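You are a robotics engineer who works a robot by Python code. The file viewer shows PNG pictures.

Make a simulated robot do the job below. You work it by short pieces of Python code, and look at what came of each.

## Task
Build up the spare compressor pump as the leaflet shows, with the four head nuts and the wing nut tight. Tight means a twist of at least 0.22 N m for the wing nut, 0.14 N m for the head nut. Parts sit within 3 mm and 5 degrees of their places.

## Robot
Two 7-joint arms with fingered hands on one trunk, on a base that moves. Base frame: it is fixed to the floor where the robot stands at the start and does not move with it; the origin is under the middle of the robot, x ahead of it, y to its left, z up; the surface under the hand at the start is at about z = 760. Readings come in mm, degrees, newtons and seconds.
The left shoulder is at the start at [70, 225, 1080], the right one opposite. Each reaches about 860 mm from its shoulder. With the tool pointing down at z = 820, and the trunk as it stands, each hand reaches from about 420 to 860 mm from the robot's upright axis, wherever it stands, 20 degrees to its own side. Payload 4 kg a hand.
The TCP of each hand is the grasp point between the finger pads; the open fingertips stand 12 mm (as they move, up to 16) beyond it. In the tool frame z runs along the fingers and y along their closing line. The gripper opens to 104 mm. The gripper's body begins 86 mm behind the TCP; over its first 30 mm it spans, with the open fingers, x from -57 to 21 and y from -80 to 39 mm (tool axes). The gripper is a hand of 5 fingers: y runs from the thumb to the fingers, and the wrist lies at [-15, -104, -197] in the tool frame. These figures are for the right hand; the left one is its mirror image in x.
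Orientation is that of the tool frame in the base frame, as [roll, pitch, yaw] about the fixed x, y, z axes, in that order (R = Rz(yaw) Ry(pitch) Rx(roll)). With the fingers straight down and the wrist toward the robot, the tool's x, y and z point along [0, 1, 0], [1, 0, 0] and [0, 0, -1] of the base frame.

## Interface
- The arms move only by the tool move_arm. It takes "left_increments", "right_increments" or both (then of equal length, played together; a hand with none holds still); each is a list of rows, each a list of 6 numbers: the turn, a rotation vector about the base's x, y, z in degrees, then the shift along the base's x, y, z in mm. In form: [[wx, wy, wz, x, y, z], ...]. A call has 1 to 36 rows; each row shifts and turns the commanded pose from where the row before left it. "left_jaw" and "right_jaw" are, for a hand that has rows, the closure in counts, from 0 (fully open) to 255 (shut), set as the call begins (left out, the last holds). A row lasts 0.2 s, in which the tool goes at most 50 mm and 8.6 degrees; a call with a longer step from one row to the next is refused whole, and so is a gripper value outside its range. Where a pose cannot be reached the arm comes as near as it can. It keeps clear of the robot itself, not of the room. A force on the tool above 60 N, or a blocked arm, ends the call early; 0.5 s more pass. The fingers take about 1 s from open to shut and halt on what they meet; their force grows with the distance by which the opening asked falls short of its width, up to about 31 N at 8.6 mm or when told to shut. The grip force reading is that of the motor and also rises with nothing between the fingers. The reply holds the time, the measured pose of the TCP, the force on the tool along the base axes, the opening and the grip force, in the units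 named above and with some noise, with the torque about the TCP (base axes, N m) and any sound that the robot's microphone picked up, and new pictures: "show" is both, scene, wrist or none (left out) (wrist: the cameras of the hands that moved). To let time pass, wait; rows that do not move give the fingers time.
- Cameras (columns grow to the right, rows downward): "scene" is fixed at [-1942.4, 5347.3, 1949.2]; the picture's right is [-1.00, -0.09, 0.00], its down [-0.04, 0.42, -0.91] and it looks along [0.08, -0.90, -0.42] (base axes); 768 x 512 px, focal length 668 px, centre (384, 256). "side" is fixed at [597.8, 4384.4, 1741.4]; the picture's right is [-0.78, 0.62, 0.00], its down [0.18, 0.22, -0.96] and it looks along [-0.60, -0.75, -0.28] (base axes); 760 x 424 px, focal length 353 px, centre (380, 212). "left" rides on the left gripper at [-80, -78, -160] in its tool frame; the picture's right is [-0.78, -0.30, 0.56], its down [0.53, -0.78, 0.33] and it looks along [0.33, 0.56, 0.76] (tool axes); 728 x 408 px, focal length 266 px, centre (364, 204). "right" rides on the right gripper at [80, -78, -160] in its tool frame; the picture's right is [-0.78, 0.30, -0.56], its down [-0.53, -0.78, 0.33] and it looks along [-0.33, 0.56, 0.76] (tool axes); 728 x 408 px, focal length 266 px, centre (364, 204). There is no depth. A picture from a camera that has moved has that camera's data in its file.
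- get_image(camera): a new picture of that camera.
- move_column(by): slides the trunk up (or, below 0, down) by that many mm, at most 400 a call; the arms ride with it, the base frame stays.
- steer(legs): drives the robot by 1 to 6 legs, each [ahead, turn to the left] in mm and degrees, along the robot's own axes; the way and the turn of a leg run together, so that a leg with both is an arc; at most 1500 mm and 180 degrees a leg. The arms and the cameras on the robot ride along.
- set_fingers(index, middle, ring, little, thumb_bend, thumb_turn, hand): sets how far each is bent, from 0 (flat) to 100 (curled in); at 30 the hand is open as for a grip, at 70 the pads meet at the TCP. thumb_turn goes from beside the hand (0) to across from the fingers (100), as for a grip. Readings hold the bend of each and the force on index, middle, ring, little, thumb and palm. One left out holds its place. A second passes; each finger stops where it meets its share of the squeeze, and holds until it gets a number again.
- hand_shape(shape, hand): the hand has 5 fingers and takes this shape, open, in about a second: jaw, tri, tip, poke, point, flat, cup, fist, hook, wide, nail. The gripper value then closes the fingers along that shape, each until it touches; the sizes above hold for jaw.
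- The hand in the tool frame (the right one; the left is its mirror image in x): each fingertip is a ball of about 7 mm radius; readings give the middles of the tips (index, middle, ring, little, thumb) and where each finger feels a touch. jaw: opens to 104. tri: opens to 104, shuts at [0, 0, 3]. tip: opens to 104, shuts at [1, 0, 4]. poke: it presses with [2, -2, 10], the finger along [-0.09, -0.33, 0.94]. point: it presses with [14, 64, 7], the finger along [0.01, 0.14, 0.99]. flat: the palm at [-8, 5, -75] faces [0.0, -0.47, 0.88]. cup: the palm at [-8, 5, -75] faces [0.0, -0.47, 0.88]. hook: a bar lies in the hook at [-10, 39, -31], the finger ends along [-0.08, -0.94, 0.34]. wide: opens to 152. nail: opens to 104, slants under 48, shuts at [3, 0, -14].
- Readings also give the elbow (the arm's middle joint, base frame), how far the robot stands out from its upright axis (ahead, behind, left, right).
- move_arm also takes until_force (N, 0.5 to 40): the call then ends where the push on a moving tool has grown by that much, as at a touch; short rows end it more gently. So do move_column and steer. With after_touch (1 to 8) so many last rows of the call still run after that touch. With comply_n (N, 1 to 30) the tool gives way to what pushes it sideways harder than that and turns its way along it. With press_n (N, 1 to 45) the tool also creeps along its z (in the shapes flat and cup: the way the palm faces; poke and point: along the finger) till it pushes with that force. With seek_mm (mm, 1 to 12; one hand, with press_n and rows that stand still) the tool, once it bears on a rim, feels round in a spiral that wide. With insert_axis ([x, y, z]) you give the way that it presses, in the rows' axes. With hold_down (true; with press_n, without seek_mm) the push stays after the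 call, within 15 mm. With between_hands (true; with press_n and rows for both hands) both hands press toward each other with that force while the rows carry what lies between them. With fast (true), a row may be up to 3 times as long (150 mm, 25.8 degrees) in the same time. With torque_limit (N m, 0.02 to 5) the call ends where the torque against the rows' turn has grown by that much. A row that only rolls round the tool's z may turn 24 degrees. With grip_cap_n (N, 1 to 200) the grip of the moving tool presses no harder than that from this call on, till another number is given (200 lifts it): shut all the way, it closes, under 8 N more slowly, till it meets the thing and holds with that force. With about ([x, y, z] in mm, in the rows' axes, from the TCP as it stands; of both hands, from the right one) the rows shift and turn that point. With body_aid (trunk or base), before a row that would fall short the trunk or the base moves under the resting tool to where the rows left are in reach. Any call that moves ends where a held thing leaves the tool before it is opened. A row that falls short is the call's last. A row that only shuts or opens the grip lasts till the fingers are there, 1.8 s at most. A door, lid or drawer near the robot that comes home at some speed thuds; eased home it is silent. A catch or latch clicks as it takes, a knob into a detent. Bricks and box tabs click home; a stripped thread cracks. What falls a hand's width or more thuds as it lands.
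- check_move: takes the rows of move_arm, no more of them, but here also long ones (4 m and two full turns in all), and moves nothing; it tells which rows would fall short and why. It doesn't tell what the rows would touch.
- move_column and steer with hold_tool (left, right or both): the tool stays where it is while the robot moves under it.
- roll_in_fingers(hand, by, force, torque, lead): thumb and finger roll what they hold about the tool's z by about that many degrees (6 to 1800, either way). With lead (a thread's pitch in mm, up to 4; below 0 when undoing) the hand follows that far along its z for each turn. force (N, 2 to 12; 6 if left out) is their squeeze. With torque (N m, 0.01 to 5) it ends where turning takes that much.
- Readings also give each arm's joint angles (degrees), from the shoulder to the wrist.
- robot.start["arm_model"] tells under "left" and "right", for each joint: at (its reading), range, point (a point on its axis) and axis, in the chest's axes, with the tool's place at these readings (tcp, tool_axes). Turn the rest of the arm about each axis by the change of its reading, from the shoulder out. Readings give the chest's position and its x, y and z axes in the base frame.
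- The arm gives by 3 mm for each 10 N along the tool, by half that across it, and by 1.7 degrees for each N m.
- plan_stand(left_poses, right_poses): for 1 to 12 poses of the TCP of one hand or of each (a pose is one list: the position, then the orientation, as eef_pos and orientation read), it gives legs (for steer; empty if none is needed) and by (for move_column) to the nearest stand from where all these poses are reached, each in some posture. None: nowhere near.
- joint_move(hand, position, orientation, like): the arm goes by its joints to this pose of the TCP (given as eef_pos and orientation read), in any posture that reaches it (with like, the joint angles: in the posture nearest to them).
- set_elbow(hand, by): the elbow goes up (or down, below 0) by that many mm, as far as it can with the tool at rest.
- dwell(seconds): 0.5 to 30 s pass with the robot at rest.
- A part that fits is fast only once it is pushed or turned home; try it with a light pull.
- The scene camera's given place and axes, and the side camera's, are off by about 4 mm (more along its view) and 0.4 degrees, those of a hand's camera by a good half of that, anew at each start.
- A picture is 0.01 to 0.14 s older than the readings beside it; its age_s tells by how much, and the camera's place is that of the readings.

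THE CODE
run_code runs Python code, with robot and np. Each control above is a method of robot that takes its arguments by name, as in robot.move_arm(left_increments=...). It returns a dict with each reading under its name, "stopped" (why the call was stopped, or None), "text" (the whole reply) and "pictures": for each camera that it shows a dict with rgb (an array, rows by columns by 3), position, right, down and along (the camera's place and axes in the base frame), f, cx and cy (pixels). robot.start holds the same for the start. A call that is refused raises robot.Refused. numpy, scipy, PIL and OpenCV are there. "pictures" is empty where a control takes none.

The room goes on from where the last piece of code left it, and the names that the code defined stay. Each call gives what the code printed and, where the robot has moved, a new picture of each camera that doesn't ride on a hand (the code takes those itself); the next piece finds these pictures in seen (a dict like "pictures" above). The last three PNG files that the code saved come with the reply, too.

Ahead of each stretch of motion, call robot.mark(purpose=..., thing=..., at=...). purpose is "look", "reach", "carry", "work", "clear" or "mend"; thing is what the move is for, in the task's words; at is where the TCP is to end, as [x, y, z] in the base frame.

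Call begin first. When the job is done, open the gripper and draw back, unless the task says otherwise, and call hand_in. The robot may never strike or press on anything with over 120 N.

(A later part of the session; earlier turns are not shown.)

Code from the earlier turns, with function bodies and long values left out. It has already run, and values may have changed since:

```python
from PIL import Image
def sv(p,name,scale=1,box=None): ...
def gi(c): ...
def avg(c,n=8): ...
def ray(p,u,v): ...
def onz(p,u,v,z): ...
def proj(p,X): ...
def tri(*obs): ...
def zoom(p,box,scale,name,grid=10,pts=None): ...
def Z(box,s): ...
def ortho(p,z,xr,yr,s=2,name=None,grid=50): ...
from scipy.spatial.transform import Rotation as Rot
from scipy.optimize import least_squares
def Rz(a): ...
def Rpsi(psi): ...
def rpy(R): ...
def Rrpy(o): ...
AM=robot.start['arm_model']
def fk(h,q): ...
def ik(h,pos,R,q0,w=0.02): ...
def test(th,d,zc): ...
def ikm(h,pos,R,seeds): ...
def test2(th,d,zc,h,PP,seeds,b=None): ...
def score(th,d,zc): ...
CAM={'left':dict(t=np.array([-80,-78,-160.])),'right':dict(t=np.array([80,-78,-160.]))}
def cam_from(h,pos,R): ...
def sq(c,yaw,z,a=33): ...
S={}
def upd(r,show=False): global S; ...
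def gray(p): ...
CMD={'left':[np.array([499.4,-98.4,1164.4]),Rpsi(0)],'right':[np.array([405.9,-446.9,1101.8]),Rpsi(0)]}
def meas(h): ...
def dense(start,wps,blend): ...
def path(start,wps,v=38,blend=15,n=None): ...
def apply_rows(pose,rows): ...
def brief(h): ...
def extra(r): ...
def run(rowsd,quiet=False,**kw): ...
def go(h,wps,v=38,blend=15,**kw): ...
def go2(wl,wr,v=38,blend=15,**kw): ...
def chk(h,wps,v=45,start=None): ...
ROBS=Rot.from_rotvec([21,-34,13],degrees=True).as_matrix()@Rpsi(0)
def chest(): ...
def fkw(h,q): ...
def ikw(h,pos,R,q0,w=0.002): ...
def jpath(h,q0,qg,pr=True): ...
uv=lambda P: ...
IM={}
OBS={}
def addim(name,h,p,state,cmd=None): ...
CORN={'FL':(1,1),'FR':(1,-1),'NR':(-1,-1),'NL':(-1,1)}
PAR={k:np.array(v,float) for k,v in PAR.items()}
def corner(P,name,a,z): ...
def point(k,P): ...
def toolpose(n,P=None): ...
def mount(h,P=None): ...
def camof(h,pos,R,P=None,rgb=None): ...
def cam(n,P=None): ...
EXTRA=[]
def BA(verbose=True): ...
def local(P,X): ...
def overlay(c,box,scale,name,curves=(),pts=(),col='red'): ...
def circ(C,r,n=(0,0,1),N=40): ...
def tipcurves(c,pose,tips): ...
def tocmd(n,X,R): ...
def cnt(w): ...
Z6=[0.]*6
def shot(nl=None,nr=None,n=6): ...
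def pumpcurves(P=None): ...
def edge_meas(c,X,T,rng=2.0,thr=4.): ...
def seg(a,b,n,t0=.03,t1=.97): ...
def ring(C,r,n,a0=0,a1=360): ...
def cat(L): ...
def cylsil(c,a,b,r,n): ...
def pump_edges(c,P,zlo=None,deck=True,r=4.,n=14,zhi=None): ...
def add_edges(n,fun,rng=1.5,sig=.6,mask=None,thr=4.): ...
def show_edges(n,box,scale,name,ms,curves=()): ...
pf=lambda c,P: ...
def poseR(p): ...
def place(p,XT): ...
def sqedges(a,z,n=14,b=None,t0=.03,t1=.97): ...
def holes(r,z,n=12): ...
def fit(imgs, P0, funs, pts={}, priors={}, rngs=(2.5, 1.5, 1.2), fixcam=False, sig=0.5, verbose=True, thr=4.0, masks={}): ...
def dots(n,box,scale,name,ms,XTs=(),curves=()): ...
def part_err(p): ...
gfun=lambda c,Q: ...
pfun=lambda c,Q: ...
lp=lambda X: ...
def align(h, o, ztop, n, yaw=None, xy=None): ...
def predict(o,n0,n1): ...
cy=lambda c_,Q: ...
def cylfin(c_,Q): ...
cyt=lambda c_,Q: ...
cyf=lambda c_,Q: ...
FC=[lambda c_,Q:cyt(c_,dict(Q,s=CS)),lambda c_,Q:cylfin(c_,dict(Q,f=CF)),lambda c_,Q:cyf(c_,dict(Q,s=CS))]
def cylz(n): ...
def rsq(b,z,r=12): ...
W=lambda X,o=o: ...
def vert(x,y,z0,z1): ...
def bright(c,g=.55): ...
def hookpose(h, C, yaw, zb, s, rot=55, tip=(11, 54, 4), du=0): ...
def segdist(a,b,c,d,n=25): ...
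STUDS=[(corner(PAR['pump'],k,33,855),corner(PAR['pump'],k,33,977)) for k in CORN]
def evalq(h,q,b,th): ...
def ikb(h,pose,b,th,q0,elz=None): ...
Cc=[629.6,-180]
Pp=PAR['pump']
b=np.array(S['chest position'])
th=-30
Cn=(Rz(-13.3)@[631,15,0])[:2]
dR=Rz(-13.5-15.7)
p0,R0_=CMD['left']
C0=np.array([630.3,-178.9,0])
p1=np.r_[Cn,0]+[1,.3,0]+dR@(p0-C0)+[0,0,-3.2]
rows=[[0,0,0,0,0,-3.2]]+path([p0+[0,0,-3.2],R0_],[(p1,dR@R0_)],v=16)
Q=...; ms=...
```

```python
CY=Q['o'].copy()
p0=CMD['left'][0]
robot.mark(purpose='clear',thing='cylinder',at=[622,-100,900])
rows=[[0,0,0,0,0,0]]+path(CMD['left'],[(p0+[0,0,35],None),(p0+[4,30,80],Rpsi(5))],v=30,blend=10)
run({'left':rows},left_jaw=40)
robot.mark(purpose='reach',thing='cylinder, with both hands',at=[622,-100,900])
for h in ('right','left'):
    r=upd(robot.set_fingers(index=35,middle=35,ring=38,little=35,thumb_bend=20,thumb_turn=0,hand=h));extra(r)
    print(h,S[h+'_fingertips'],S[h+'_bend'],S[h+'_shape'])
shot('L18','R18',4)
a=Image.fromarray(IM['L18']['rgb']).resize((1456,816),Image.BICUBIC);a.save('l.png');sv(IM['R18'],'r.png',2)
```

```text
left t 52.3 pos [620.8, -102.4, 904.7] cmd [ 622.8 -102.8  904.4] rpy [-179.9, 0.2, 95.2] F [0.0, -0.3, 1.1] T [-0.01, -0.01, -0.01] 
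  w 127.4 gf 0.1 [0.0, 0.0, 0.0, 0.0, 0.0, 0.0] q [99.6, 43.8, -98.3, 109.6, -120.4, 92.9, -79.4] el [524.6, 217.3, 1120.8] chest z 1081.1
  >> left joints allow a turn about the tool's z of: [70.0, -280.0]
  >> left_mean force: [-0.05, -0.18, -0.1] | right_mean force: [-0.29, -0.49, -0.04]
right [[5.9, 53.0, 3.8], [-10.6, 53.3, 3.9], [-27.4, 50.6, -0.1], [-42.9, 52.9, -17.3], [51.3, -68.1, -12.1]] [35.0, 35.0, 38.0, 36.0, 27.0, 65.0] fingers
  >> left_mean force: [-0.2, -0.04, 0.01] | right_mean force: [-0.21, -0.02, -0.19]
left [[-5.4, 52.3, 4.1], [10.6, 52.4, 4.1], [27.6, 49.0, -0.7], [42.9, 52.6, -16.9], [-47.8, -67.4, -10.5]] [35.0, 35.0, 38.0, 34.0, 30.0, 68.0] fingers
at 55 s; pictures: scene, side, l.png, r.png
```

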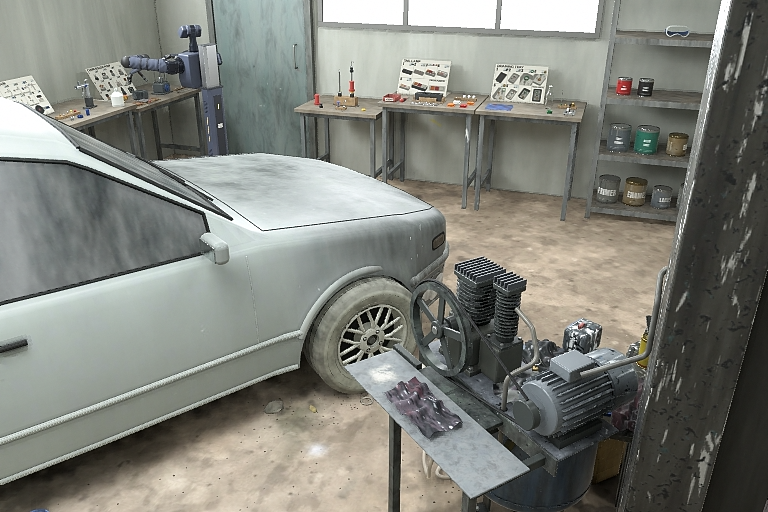

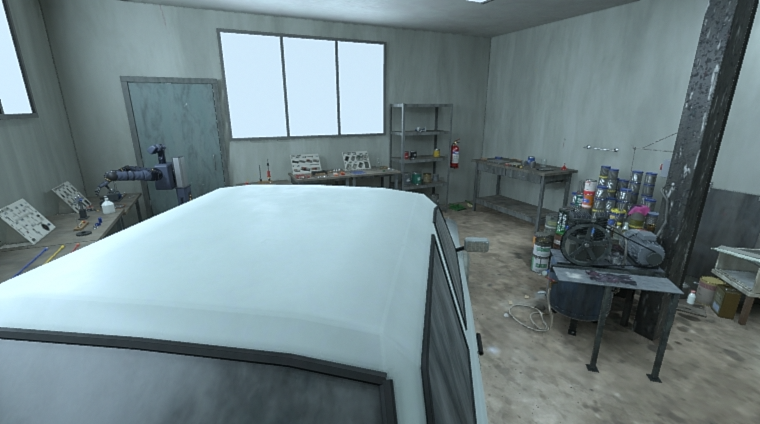

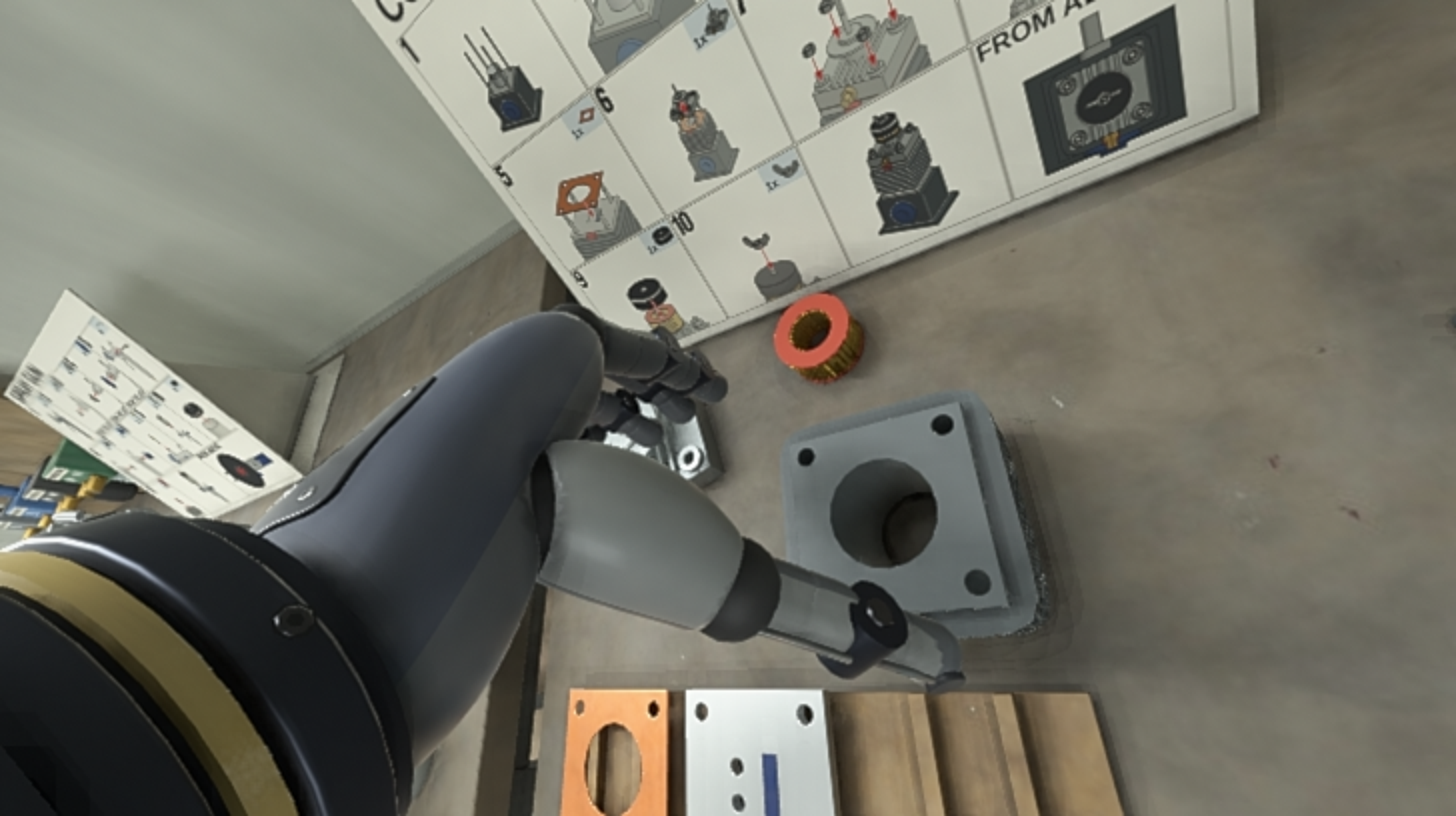

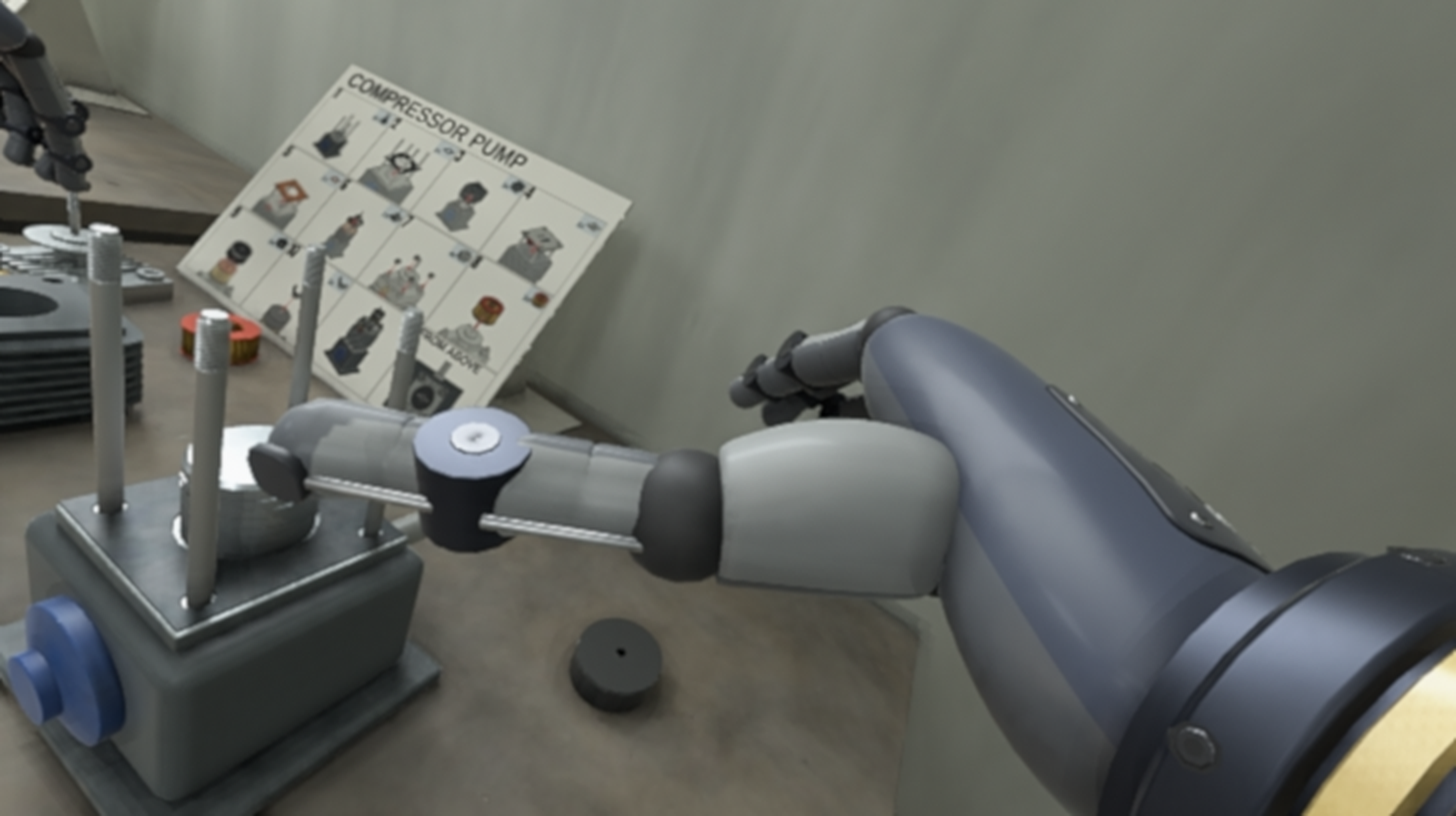

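```python
print(S['right_fingertips'],S['right_bend'],S['left_fingertips'])
Q,ms=fit(['L18'],dict(o=CY),{'L18':FC},priors={'o':(CY,np.array([5,5,.7,.01,.01,5]))},fixcam=True,rngs=(4,3,2,1.5,1.2))
CY=(CY+Q['o'])/2;CY[2:5]=[832.2,0,0];print(CY)
TIP=(10.7,52.8,4)
def hp(h,zb,s,C=None,yaw=None,du=0): return hookpose(h,CY[:2] if C is None else C,CY[5] if yaw is None else yaw,zb,s,55,TIP,du)
def slerp(Ra,Rb,t): return Rot.from_rotvec(Rot.from_matrix(Rb@Ra.T).as_rotvec()*t).as_matrix()@Ra
HL=hp('left',775,72);HR=hp('right',775,72);print(HL[0],HR[0],np.linalg.norm(Rot.from_matrix(HR[1]@ROBS.T).as_rotvec(degrees=True)),np.linalg.norm(Rot.from_matrix(HL[1]@CMD['left'][1].T).as_rotvec(degrees=True)))
wl=[(HL[0]+[6,25,120],slerp(CMD['left'][1],HL[1],.8)),(HL[0]+[2,8,50],HL[1]),HL]
wr=[([500,-560,1060],slerp(ROBS,HR[1],.3)),([530,-400,1070],slerp(ROBS,HR[1],.75)),(HR[0]+[-8,-15,215],HR[1]),(HR[0]+[-2,-8,50],HR[1]),HR]
n=len(path(CMD['right'],wr,40,15));print(n)
RL=path(CMD['left'],wl,40,15,n);RR=path(CMD['right'],wr,40,15,n)
print(robot.check_move(left_increments=RL,right_increments=RR)['text'])
up=[[0,0,0,0,0,225]];side=[[0,0,0,*(Pp[:2]-CY[:2]),0]];dn=[[0,0,0,0,0,-136]]
def tolong(rows,k=3):
    out=[]
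    for i in range(0,len(rows),k):
        pz=apply_rows([np.zeros(3),np.eye(3)],rows[i:i+k]);out.append([*Rot.from_matrix(pz[1]).as_rotvec(degrees=True),*pz[0]])
    return out
inn=lambda h:[[0,0,0,*(hp(h,769,52)[0]-hp(h,775,72)[0])]]
print(robot.check_move(left_increments=tolong(RL)+inn('left')+up+side+dn,right_increments=tolong(RR)+inn('right')+up+side+dn)['text'])
```

```text
[[5.9, 53.0, 3.8], [-10.6, 53.3, 3.9], [-27.4, 50.6, -0.1], [-42.9, 52.9, -17.3], [98.5, -50.1, -57.0]] [35.0, 35.0, 38.0, 35.0, 28.0, 23.0] [[-5.4, 52.3, 4.1], [10.6, 52.4, 4.1], [27.6, 49.0, -0.7], [42.9, 52.6, -16.9], [-47.8, -67.4, -10.5]]
o [617.9, -133.23, 832.52, 0.19, -0.12, -13.44] +- [0.1, 0.07, 0.28, 0.01, 0.01, 0.11]
med res px 0.19
[ 618.2 -132.7  832.2    0.     0.   -13.3]
[638.9 -91.4 820.5] [ 618.2 -179.   820.5] 130.54590142309942 88.0489455549371
27
every row is in reach
left fingertips at the last pose, as now bent (base frame): [[650.0, -65.0, 776.0], [633.0, -61.0, 775.0], [617.0, -56.0, 781.0], [606.0, -37.0, 787.0], [678.0, -130.0, 883.0]]
right fingertips at the last pose, as now bent (base frame): [[617.0, -207.0, 775.0], [601.0, -203.0, 775.0], [585.0, -200.0, 780.0], [566.0, -212.0, 787.0], [710.0, -220.0, 893.0]]
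every row is in reach
left fingertips at the last pose, as now bent (base frame): [[572.0, -363.0, 859.0], [555.0, -358.0, 858.0], [539.0, -353.0, 863.0], [528.0, -334.0, 870.0], [600.0, -427.0, 965.0]]
right fingertips at the last pose, as now bent (base frame): [[549.0, -465.0, 858.0], [532.0, -461.0, 858.0], [516.0, -459.0, 863.0], [497.0, -470.0, 870.0], [641.0, -478.0, 976.0]]
at 55 s; pictures: scene, side
```

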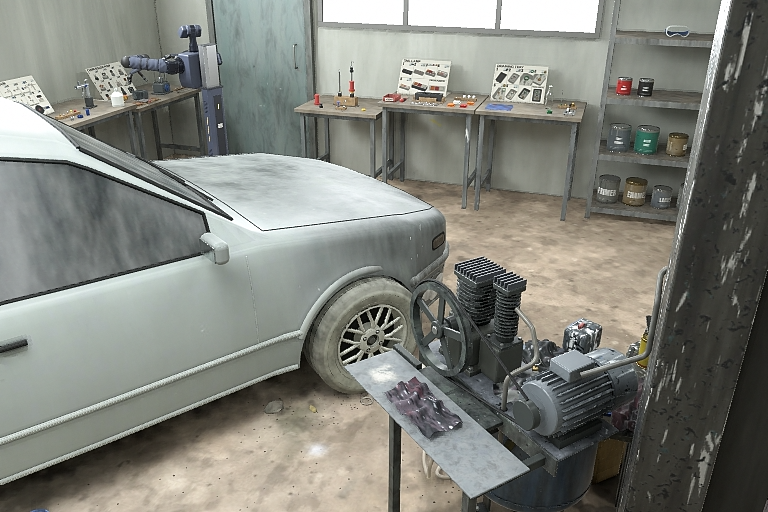

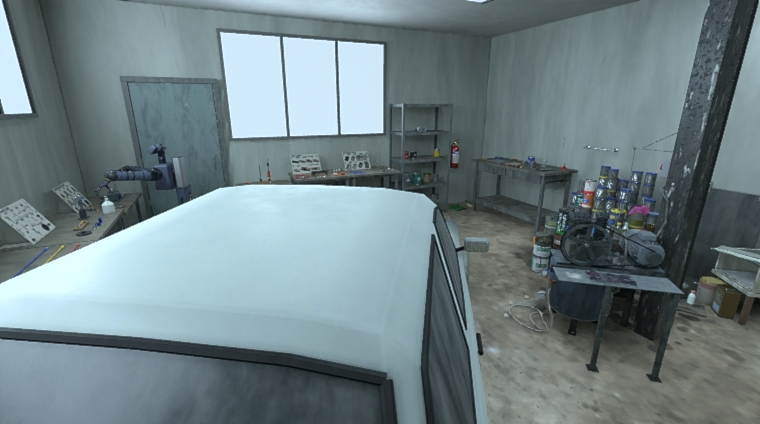

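```python
def handspheres(h,tips,thumb=None):
    sg=-1 if h=='left' else 1;L=[]
    def cap(a,b,r,n=5):
        for t in np.linspace(0,1,n): L.append([*(np.array(a)*(1-t)+np.array(b)*t),r])
    tips=np.array(tips,float)*[sg,1,1]
    for t,m in zip(tips[:4],[(8,30,-72),(-11,33,-74),(-29,28,-76),(-45,20,-80)]):
        k=np.array([t[0],max(t[1]*.5+35,45),t[2]-40]);cap(t,k,8);cap(k,m,10)
    for th_ in ([tips[4]] if thumb is None else thumb):
        b_=np.array([5,-25,-85]);cap(th_,(np.array(th_)+b_)/2,11);cap((np.array(th_)+b_)/2,b_,18)
    for x in (0,-20,-38): cap((x,22,-80),(x*.5-8,-45,-125),20)
    cap((-15,-50,-130),(-15,-104,-197),48);L.append([-15,-104,-197,58]);L.append([80,-78,-160,35])
    L=np.array(L);L[:,0]*=sg;return L
def boxd(P,c,yaw,half):
    q=np.abs((P-c)@Rz(yaw))-half;return np.linalg.norm(np.maximum(q,0),axis=1)+np.minimum(q.max(1),0)
def vcyl(P,xy,r,z1): 
    dr=np.linalg.norm(P[:,:2]-xy,axis=1)-r;dz=P[:,2]-z1;return np.where((dr>0)&(dz>0),np.hypot(dr,dz),np.maximum(dr,dz))
lf=[onz(cam('L0'),369,194,762),onz(cam('L0'),540,121,762)];lt=tri((cam('R0'),398,22),(cam('R3'),316.5,100.5))[0];print(lf,lt)
ln=np.cross(lf[0]-lf[1],lt-lf[1]);ln/=np.linalg.norm(ln);ln*=np.sign(ln[2])
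OB={'studs':lambda P:np.min([vcyl(P,corner(Pp,k,33,0)[:2],4,977) for k in CORN],0),
 'crank':lambda P:boxd(P,np.r_[Pp[:2],806],Pp[2],[56,64,50]),'table':lambda P:P[:,2]-761.5,
 'cyl':lambda P:boxd(P,np.r_[CY[:2],797],CY[5],[52,52,35]),
 'head':lambda P:np.minimum(boxd(P,np.r_[PAR['h'][:2],780],PAR['h'][2],[45,45,28]),vcyl(P,PAR['h'][:2],4,857)),
 'filter':lambda P:vcyl(P,PAR['filt'][:2],24,791),'rack':lambda P:boxd(P,np.r_[PAR['v'][:2],770],-13.6,[44,160,13]),
 'leaflet':lambda P:(P-lf[0])@ln}
def clear(h,rows,tips=None,thumb=None,start=None,skip=()):
    Sx=handspheres(h,S[h+'_fingertips'] if tips is None else tips,thumb);pose=start or CMD[h];best={}
    for i,r_ in enumerate(rows):
        for f_ in (0,1):
            pose=apply_rows(pose,[np.array(r_)/2]);P=Sx[:,:3]@pose[1].T+pose[0]
            for k,o_ in OB.items():
                if k in skip: continue
                d=o_(P)-Sx[:,3];j=d.argmin()
                if k not in best or d[j]<best[k][0]: best[k]=(round(float(d[j])),i,np.round(Sx[j,:3]).astype(int).tolist())
    print(h,{k:v for k,v in best.items() if v[0]<70})
TH=[(98,-50,-57),(105,-20,-80),(50,-68,-12)]
clear('left',RL,thumb=TH);clear('right',RR,thumb=TH[:2])
```

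```text
[array([846.9,  42.2, 762. ]), array([ 746.1, -368.6,  762. ])] [ 892.7 -401.9 1025.1]
left {'table': (6, 26, [11, 52, 4]), 'cyl': (12, 26, [-5, 52, 4]), 'head': (37, 26, [-7, 46, -54]), 'rack': (32, 26, [43, 53, -17])}
right {'studs': (35, 16, [-27, 51, 0]), 'table': (5, 26, [-11, 53, 4]), 'cyl': (12, 26, [6, 53, 4]), 'rack': (45, 26, [-43, 53, -17])}
at 55 s; pictures: none, as the robot has not moved
```

```python
robot.mark(purpose='reach',thing='cylinder, with both hands',at=HR[0].tolist())
run({'left':RL,'right':RR})
for h in CAM: print(h,S[h+'_fingertips'],S[h+'_bend'])
shot('L19','R19',6)
Q0=dict(o=CY)
for n,nm in (('L19','l.png'),('R19','r.png')):
    dots(n,(0,0,728,408),2,nm,[],[f_(None,Q0) for f_ in FC],tipcurves(cam(n),toolpose('L19'),S['left_fingertips'])+tipcurves(cam(n),toolpose('R19'),S['right_fingertips']))
```

```text
left t 60.7 pos [636.6, -90.3, 820.1] cmd [638.9 -91.4 820.5] rpy [-124.7, -0.2, 166.8] F [0.8, 0.7, -0.3] T [0.0, 0.0, 0.02] 
  w 146.7 gf 0.0 [0.1, 0.1, 0.0, 0.1, 0.0, 0.0] q [78.6, 56.9, -85.2, 92.7, -84.8, 71.3, -39.7] el [499.8, 282.6, 1045.2] chest z 1083.9
right t 60.7 pos [619.1, -177.8, 819.5] cmd [ 618.2 -179.   820.5] rpy [-125.4, 0.2, -13.4] F [0.2, -0.3, -0.5] T [-0.03, -0.02, 0.0] 
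  w 146.4 gf 0.0 [0.0, 0.0, 0.1, 0.1, 0.0, 0.0] q [85.2, -5.2, -94.8, 44.2, 105.1, -74.4, 120.2] el [281.2, -358.3, 1053.2] chest z 1083.9
  >> left joints allow a turn about the tool's z of: [240.0, -360.0] | right joints allow a turn about the tool's z of: [10.0, -80.0]
left [[-5.4, 52.3, 4.1], [10.6, 52.4, 4.1], [27.6, 49.0, -0.7], [43.8, 52.1, -16.7], [-108.0, -35.6, -83.6]] [35.0, 35.0, 38.0, 35.0, 23.0, 2.0]
right [[5.9, 53.0, 3.8], [-10.6, 53.3, 3.9], [-27.4, 50.6, -0.1], [-43.9, 52.3, -16.4], [108.6, -36.3, -84.0]] [35.0, 35.0, 38.0, 35.0, 24.0, 4.0]
at 61 s; pictures: scene, side, l.png, r.png
```

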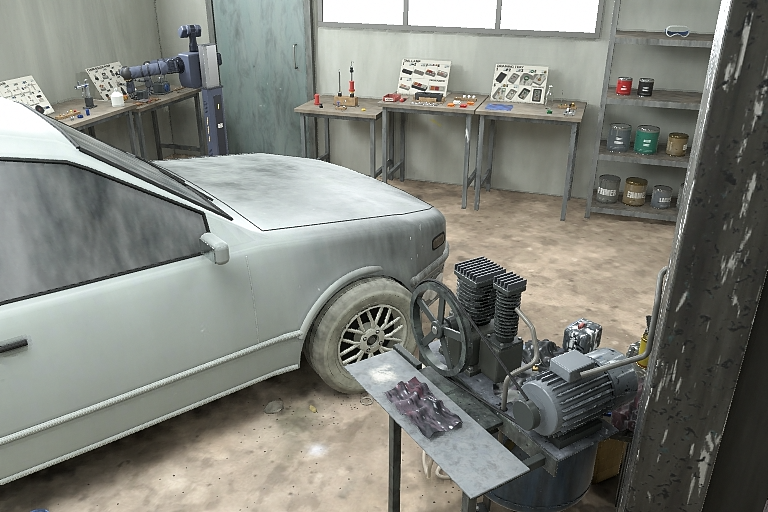

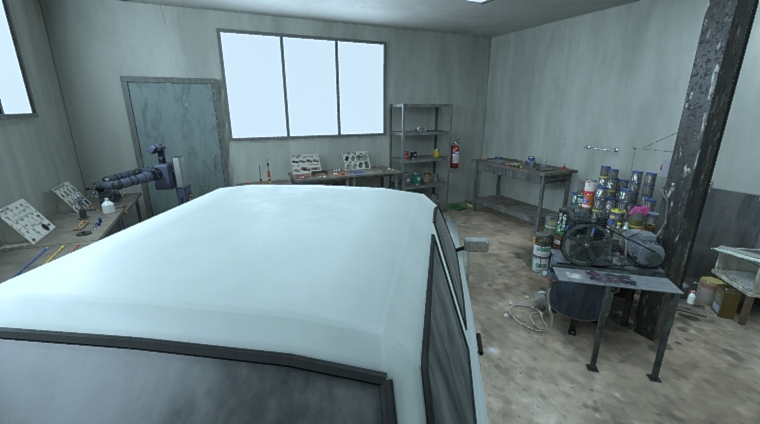

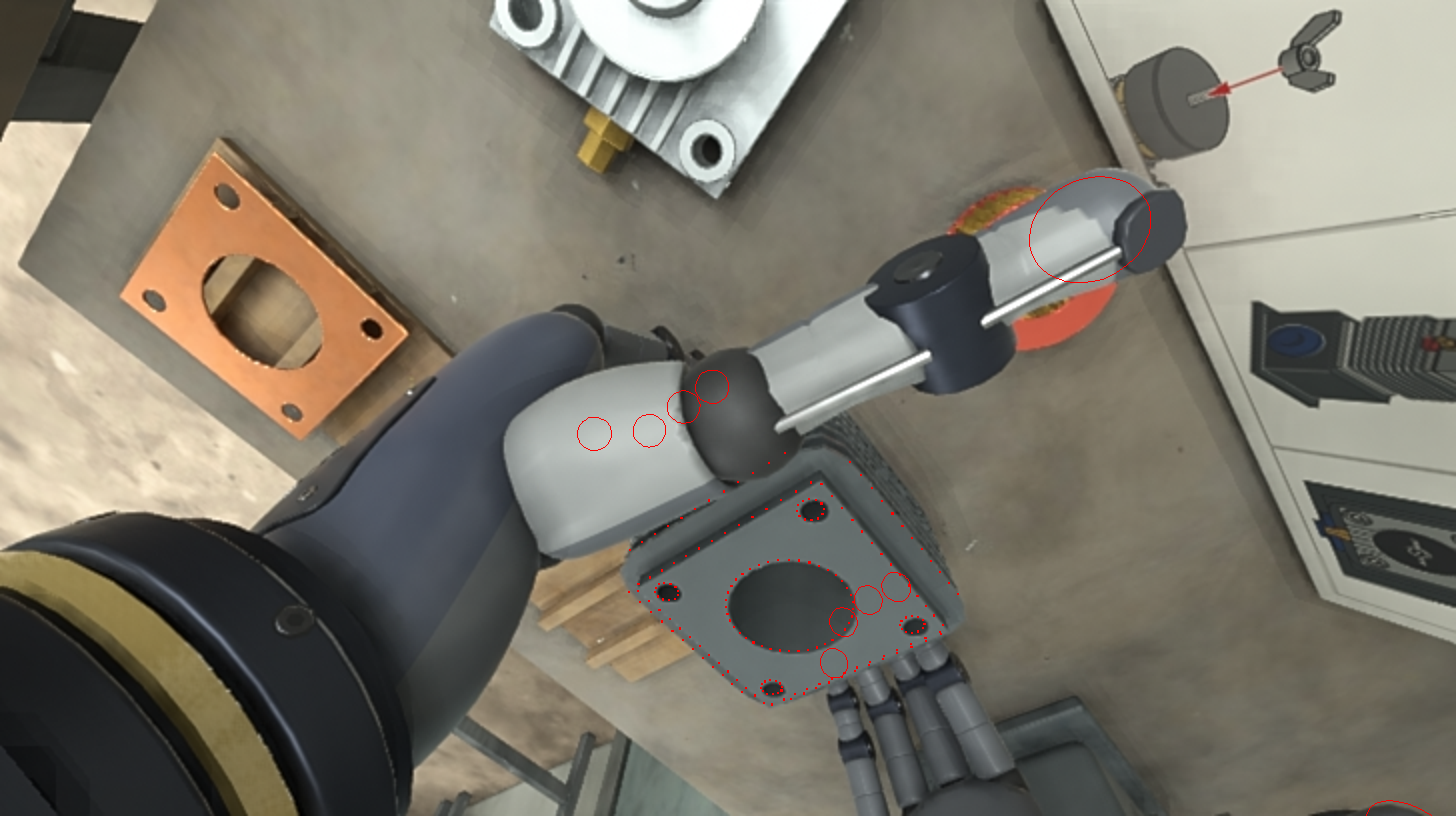

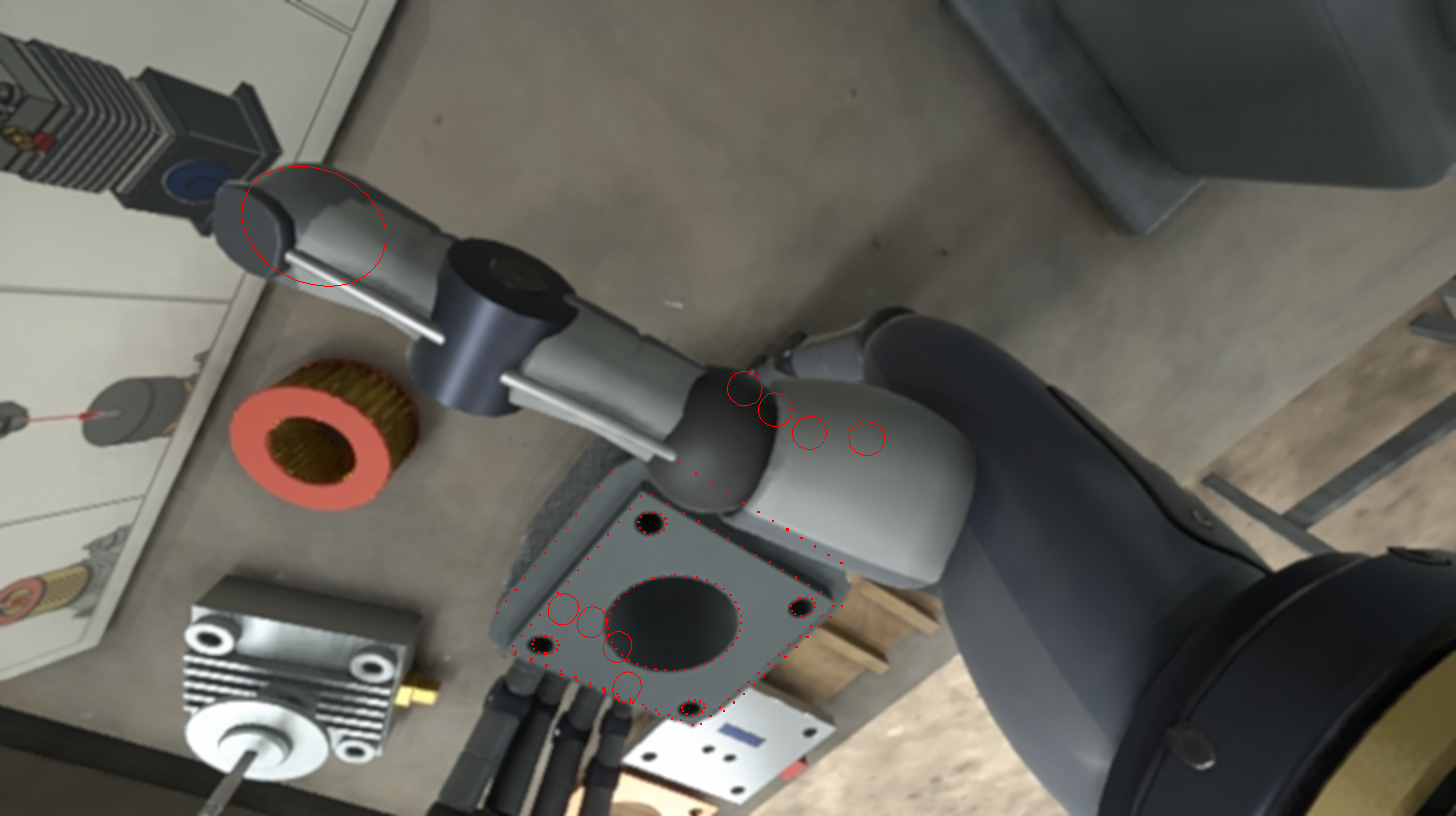

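```python
h2=lambda x,y:(x/2,y/2)
def blob(n,uv,r=7,dark=True):
    # centroid of a dark (or contrasting) spot near uv
    im=IM[n]['rgb'].astype(float);u0,v0=int(uv[0]),int(uv[1]);k=int(r*1.7)+1
    ys,xs=np.mgrid[max(v0-k,0):min(v0+k+1,408),max(u0-k,0):min(u0+k+1,728)];pt=im[ys,xs];d=np.hypot(xs+.5-uv[0],ys+.5-uv[1])
    bg=np.median(pt[(d>r*1.15)&(d<r*1.5)],0);df=np.linalg.norm(pt-bg,axis=2);lv=np.percentile(df[d<r*.6],30)
    w=np.clip(df/lv,0,1);w=np.clip((w-.25)/.5,0,1)*(d<r*1.3)
    return (float(((xs+.5)*w).sum()/w.sum()),float(((ys+.5)*w).sum()/w.sum()))
new={'L19':dict(kFL=(226,196,7.5),kFR=(371,328,6.5),kNL=(153,299,7),kNR=(291,412,6),hNR=(707,151,9),hNL=(527,10,0)),
'R19':dict(hFR=(210,637,7),hNR=(371,666,6),hNL=(354,751,5.5),vFL=(649,756,4),vNL=(738,790,4),vNR=(810,733,4),speckA=(876,243,0),speckB=(942,253,0),filt=(311,448,0)),
'L18':dict(kFL=(580,708,4),kFR=(654,709,4.5),vFL=(701,711,4.5),vFR=(805,714,5),hNR=(689,458,0),speckA=(1274,462,0),speckB=(1352,513,0),filt=(811,329,0))}
for n,d in new.items():
    for k,(x,y,r_) in d.items():
        OBS[n][k]=blob(n,h2(x,y),r_) if r_ else h2(x,y)
        print(n,k,np.round(np.array(OBS[n][k])-h2(x,y),1),np.round(proj(cam(n),point(k,PAR))-OBS[n][k],1))
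for n in ('L12','L13','L14','L15','L16','R12','R14','R15','R16','L8','R8','R9','R10','L10','L11','L17','R17','R18','L7','R7'):
    if n in IM: IM_old=globals().setdefault('OLD',{});OLD[n]=IM.pop(n)
PAR={k:v for k,v in PAR.items() if not(k.startswith('im_') and k[3:] not in IM)}
PAR['c2']=CY[[0,1,5]].copy()
cf2=lambda c_,P:place(np.r_[P['c2'][:2],P['c'][3],0,0,P['c2'][2]],cat([holes(4.5,0),ring([0,0,0],23.85,40)]))
for it in range(2):
    E={n:add_edges(n,pf) for n in ('L0','R0','R2','R3','L6')}
    E2={n:add_edges(n,cf2,rng=2.5-it) for n in ('L18','L19','R19')}
    EXTRA[:]=[e[0] for e in list(E.values())+list(E2.values())];BA(it==1)
CY=np.r_[PAR['c2'][:2],PAR['c'][3],0,0,PAR['c2'][2]]
def tips_local(h,n):
    p,R=toolpose(n);return np.array([Rz(-CY[5])@(p+R@t-[CY[0],CY[1],0]) for t in S[h+'_fingertips'][:4]])
print(tips_local('left','L19'),tips_local('right','R19'),sep='\n')
```

```text
L19 kFL [0.6 0.4] [0.3 1.6]
L19 kFR [0.5 0.6] [0.1 1.7]
L19 kNL [0.7 0.8] [0.3 1.5]
L19 kNR [0.6 0.2] [0.2 1.4]
L19 hNR [-0.1  0. ] [-0.7  0.2]
L19 hNL [0. 0.] [-1.2  1.3]
R19 hFR [0. 0.] [2.3 0.9]
R19 hNR [ 1.  -0.6] [1.4 1.5]
R19 hNL [-0.1 -0.2] [2.7 0.1]
R19 vFL [0.1 0.4] [ 1.1 -0.2]
R19 vNL [-0.1  0.2] [ 1.  -0.1]
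R19 vNR [-0.2 -0.2] [ 1.4 -0. ]
R19 speckA [0. 0.] [1.1 0.4]
R19 speckB [0. 0.] [ 1.1 -0.4]
R19 filt [0. 0.] [5.  3.7]
L18 kFL [-0.1 -0.2] [ 0.1 -1. ]
L18 kFR [-0.2  0. ] [-0.1 -0.7]
L18 vFL [0.3 0.4] [-0.1 -1.2]
L18 vFR [0.1 0.2] [-0.3 -1. ]
L18 hNR [0. 0.] [ 0.  -0.5]
L18 speckA [0. 0.] [-0.5 -0.6]
L18 speckB [0. 0.] [-0.6 -1.2]
L18 filt [0. 0.] [0.  0.5]
a [32.98] +- [0.04]
pump [544.91, -410.34, -13.6, 855.58, 977.12, 44.84] +- [0.58, 0.57, 0.08, 0.69, 0.71, 0.06]
g [504.37, -109.77, -13.67, 776.41, 43.44] +- [0.59, 0.6, 0.13, 0.88, 0.15]
c [630.51, -179.37, 14.79, 833.04, 41.56] +- [0.57, 0.57, 0.16, 0.71, 0.2]
v [529.76, -5.17, -13.69, 783.36] +- [0.61, 0.65, 0.19, 0.81]
k [555.32, 99.97, -13.7, 776.67] +- [0.7, 0.67, 0.17, 0.81]
h [752.09, 22.32, 2.27, 786.33] +- [0.65, 0.67, 0.21, 0.79]
mleft [-1.0, -2.18, 0.2, 0.12, 0.22, 0.29] +- [0.66, 0.67, 0.76, 0.08, 0.07, 0.09]
mright [-0.3, 3.43, 4.94, 0.04, 0.01, 0.09] +- [0.69, 0.65, 0.86, 0.07, 0.07, 0.08]
zt [761.02] +- [0.81]
im_L0 [-0.72, -0.39, 0.0, 0.03, -0.04, 0.04] +- [0.6, 0.59, 0.47, 0.08, 0.09, 0.07]
im_R0 [0.43, -0.17, 0.02, 0.05, 0.05, -0.04] +- [0.59, 0.54, 0.5, 0.07, 0.08, 0.07]
im_L2 [-0.19, 0.06, -0.15, 0.03, 0.02, -0.11] +- [0.51, 0.49, 0.39, 0.08, 0.11, 0.08]
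im_R2 [-0.57, -0.0, 0.14, 0.04, 0.12, 0.03] +- [0.72, 0.63, 0.58, 0.08, 0.1, 0.09]
im_R3 [0.32, 0.74, -0.18, 0.05, -0.09, -0.0] +- [0.57, 0.56, 0.47, 0.07, 0.08, 0.07]
filt [760.17, -125.37, 787.3] +- [0.73, 0.81, 1.05]
speck [665.03, -6.6, 767.55] +- [0.87, 0.81, 99.0]
speckA [594.76, -277.48, 763.13] +- [0.59, 0.59, 99.0]
nut1 [468.3, -528.78, 775.8] +- [1.37, 1.01, 2.5]
nut2 [464.05, -563.83, 776.67] +- [1.41, 1.2, 2.58]
nut3 [456.15, -606.98, 775.34] +- [1.43, 1.44, 2.71]
cover [645.34, -584.31, 779.41] +- [1.23, 0.74, 1.41]
ring [404.61, -422.74, 769.13] +- [0.98, 0.72, 2.25]
speckB [568.3, -285.66, 765.03] +- [0.59, 0.6, 99.0]
im_L4 [0.3, 0.47, 0.39, -0.03, -0.03, -0.03] +- [0.53, 0.5, 0.49, 0.11, 0.12, 0.1]
im_L6 [-0.27, -0.3, 0.14, 0.12, 0.03, 0.05] +- [0.56, 0.52, 0.49, 0.09, 0.1, 0.08]
im_R6 [0.13, 0.05, 0.05, 0.07, -0.06, -0.04] +- [0.59, 0.59, 0.49, 0.08, 0.09, 0.07]
rs [3.7] +- [0.03]
c2 [619.21, -133.49, -13.54] +- [0.56, 0.59, 0.12]
im_L18 [0.87, 0.12, -0.26, -0.06, 0.01, -0.03] +- [0.52, 0.5, 0.4, 0.09, 0.1, 0.07]
im_L19 [-0.03, -0.46, 0.09, 0.02, -0.01, 0.02] +- [0.79, 0.74, 0.49, 0.09, 0.1, 0.08]
im_R19 [-0.23, -0.07, -0.24, 0.05, 0.05, 0.12] +- [0.79, 0.78, 0.57, 0.09, 0.09, 0.09]
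L0 rms 0.48 {'studFLbase': [-1.0, 0.4], 'studNLbase': [-1.7, 0.3]}
R0 rms 0.35 {'studFLbase': [-0.9, 0.3], 'studFRtop': [0.8, -0.4]}
L2 rms 0.41 {'gcFL': [-0.3, -0.9], 'ccN': [-1.1, 0.0]}
R2 rms 0.61 {'deckFR': [0.8, -0.1], 'studNRbase': [-0.7, 1.2]}
R3 rms 0.53 {'studFLtop': [-0.1, -0.9], 'deckNL': [-0.6, -0.6], 'cR': [0.7, -0.3]}
L4 rms 0.52 {}
L6 rms 0.48 {}
R6 rms 0.49 {}
L18 rms 0.19 {}
L19 rms 0.11 {}
R19 rms 0.45 {'hNR': [-0.3, 1.1]}
[[ 13.2  72.1 776.1]
 [ -2.8  72.1 776.1]
 [-19.8  73.9 781.6]
 [-36.1  88.7 788.3]]
[[ 16.  -70.2 773.5]
 [ -0.5 -70.4 773.2]
 [-17.3 -72.2 777.8]
 [-33.7 -86.5 785.9]]
at 61 s; pictures: none, as the robot has not moved
```

```python
RY=Rz(CY[5])
dL=RY@np.array([2.0,0,770.9-776.1]);dR_=RY@np.array([0.3,0,770.9-773.4])
vL=RY@np.array([0,-1.,0])
rl=path(CMD['left'],[(CMD['left'][0]+dL+vL*9,None),(CMD['left'][0]+dL+vL*(72.1-53.5),None)],v=4,blend=1.5,n=6)
rr=path(CMD['right'],[(CMD['right'][0]+dR_-vL*8,None),(CMD['right'][0]+dR_-vL*(70.3-53.5),None)],v=4,blend=1.5,n=6)
run({'left':rl+[Z6]*2,'right':rr+[Z6]*2})
def hookinfo():
    for h in CAM:
        R=CMD[h][1];print(h,'F(u,v,z)',RY.T@S[h+'_mean force'] if h+'_mean force' in S else RY.T@S[h+'_contact_force'],'T',np.round(RY.T@S[h+'_torque'],2).tolist(),S[h+'_finger forces'])
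        for t,c_ in zip(S[h+'_fingertips'][:4],S.get(h+'_touch',[None]*4)):
            if c_ is not None:
                d=RY.T@R@(np.array(c_)-t);print('   tip',t,'touch-centre',d,'angle %.0f'%np.degrees(np.arctan2(d[2],abs(d[1]))),'z %.1f'%(S[h+'_eef_pos'][2]+(Rrpy(S[h+'_orientation'])@c_)[2]))
hookinfo()
```

```text
left t 62.7 pos [635.2, -106.9, 814.7] cmd [ 636.5 -109.9  815.3] rpy [-125.1, -0.1, 167.0] F [0.3, 3.1, -0.4] T [0.05, -0.04, -0.06] 
  w 147.2 gf 1.4 [0.4, 0.7, 1.6, 0.1, 0.0, 0.1] q [78.3, 54.3, -85.5, 91.8, -85.9, 70.9, -38.0] el [506.5, 270.6, 1041.4] chest z 1083.9
right t 62.7 pos [622.3, -163.6, 817.0] cmd [ 622.4 -162.7  818. ] rpy [-125.7, 0.2, -13.6] F [-0.8, -3.1, -1.0] T [-0.12, 0.06, 0.06] 
  w 146.3 gf 2.0 [0.6, 2.7, 0.5, 0.0, 0.0, 0.0] q [84.8, -7.6, -94.7, 42.1, 104.5, -74.5, 120.6] el [288.7, -341.7, 1052.8] chest z 1083.9
  >> left_mean force: [0.4, 1.98, -0.42] | left_touch: [[-5.3, 46.1, 5.1], [11.2, 47.3, 4.7], [26.9, 45.8, 5.6], -, -] | right_mean force: [-0.45, -2.68, -0.76] | right_touch: [[5.8, 48.3, 7.2], [-10.2, 48.0, 6.9], [-26.9, 44.8, 4.4], -, -] | left joints allow a turn about the tool's z of: [240.0, -360.0] | right joints allow a turn about the tool's z of: [10.0, -90.0]
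left F(u,v,z) [-0.1  2.  -0.4] T [0.06, -0.03, -0.06] [0.4, 0.7, 1.6, 0.1, 0.0, 0.1]
   tip [-4.9, 52.6, 3.6] touch-centre [ 0.4 -5.   4.5] angle 42 z 774.0
   tip [10.6, 52.4, 4.1] touch-centre [-0.6 -3.4  3.8] angle 48 z 773.3
   tip [27.8, 49.0, 0.4] touch-centre [ 0.9 -6.1 -0.4] angle -3 z 774.1
right F(u,v,z) [ 0.2 -2.7 -0.8] T [-0.13, 0.03, 0.06] [0.6, 2.7, 0.5, 0.0, 0.0, 0.0]
   tip [5.9, 53.3, 2.6] touch-centre [-0.1  6.6  1.5] angle 12 z 773.6
   tip [-11.2, 51.7, 3.3] touch-centre [1.  5.1 1. ] angle 11 z 774.0
   tip [-27.2, 49.0, 0.1] touch-centre [0.3 5.9 1. ] angle 9 z 778.1
at 63 s; pictures: scene, side
```

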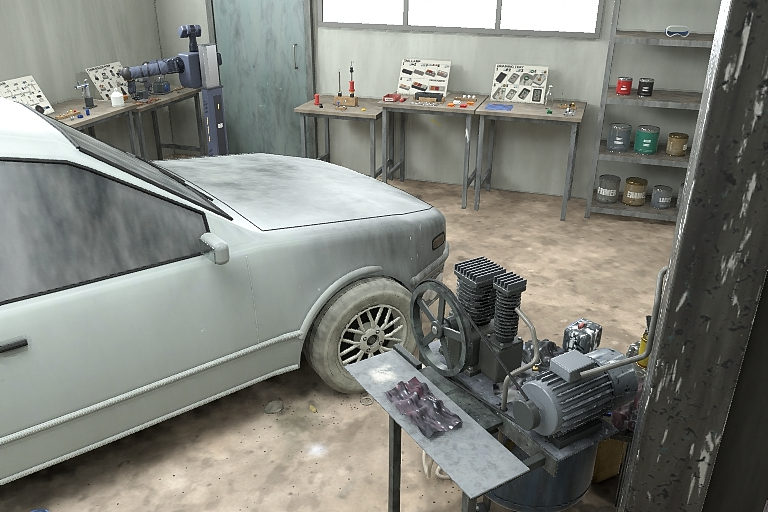

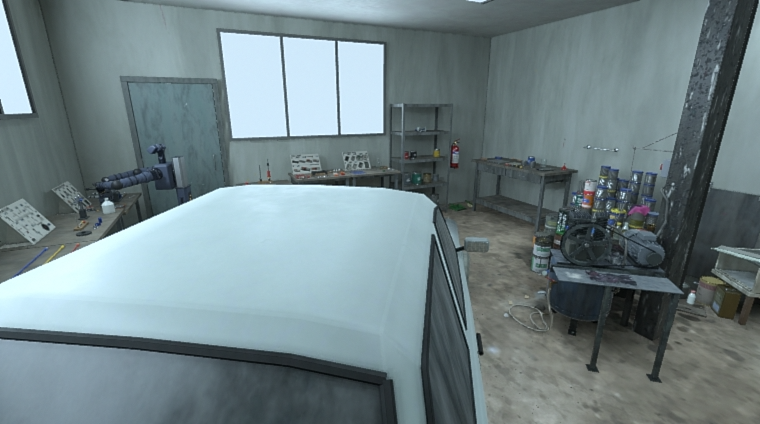

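```python
rl=[[0,0,0,0,0,.6]]+[[0,0,0,*(vL*2.)]]*2+[Z6]*2
rr=[[0,0,0,0,0,-2.2]]+[[0,0,0,*(-vL*2.)]]*2+[Z6]*2
run({'left':rl,'right':rr});hookinfo()
```

```text
left t 64.2 pos [634.9, -109.1, 814.4] cmd [ 635.6 -113.8  815.9] rpy [-125.5, -0.4, 166.8] F [0.4, 7.9, -4.7] T [0.17, -0.04, -0.03] 
  w 145.8 gf 4.4 [3.9, 2.0, 3.0, 0.0, 0.0, 0.0] q [78.4, 53.8, -85.5, 91.5, -86.1, 71.3, -37.6] el [507.9, 268.4, 1041.4] chest z 1083.8
right t 64.2 pos [622.3, -164.4, 813.2] cmd [ 623.4 -158.8  815.8] rpy [-126.2, 0.3, -13.5] F [-4.0, -8.0, -4.2] T [-0.27, 0.07, 0.05] 
  w 145.2 gf 4.8 [4.0, 2.7, 3.5, 0.1, 0.0, 0.1] q [84.6, -8.2, -94.8, 41.2, 104.2, -74.7, 120.5] el [290.8, -339.5, 1052.4] chest z 1083.8
  >> left_mean force: [0.95, 6.11, -3.99] | left_touch: [[-7.9, 47.1, 3.5], [9.9, 47.7, 2.7], [28.1, 47.0, 2.7], -, -] | right_mean force: [-2.66, -6.86, -1.18] | right_touch: [[6.1, 44.2, 5.1], [-11.3, 44.6, 5.0], [-26.8, 44.7, 4.1], -, -] | left joints allow a turn about the tool's z of: [240.0, -360.0] | right joints allow a turn about the tool's z of: [10.0, -90.0]
left F(u,v,z) [-0.5  6.2 -4. ] T [0.17, 0.0, -0.03] [3.9, 2.0, 3.0, 0.0, 0.0, 0.0]
   tip [-6.8, 51.3, 5.0] touch-centre [ 1.1 -1.2  4.3] angle 75 z 774.0
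   tip [10.2, 51.6, 5.0] touch-centre [ 0.3 -0.4  4.5] angle 86 z 774.1
   tip [27.7, 49.6, -1.3] touch-centre [-0.4 -4.8 -0.2] angle -2 z 774.8
right F(u,v,z) [-1.  -7.3 -1.2] T [-0.28, 0.0, 0.05] [4.0, 2.7, 3.5, 0.1, 0.0, 0.1]
   tip [6.8, 50.9, 4.7] touch-centre [-0.7  4.2  5.3] angle 52 z 774.5
   tip [-11.2, 50.5, 5.1] touch-centre [-0.1  3.3  4.9] angle 56 z 774.3
   tip [-27.4, 48.0, 1.4] touch-centre [0.6 4.1 1.2] angle 16 z 774.8
at 64 s; pictures: scene, side
```

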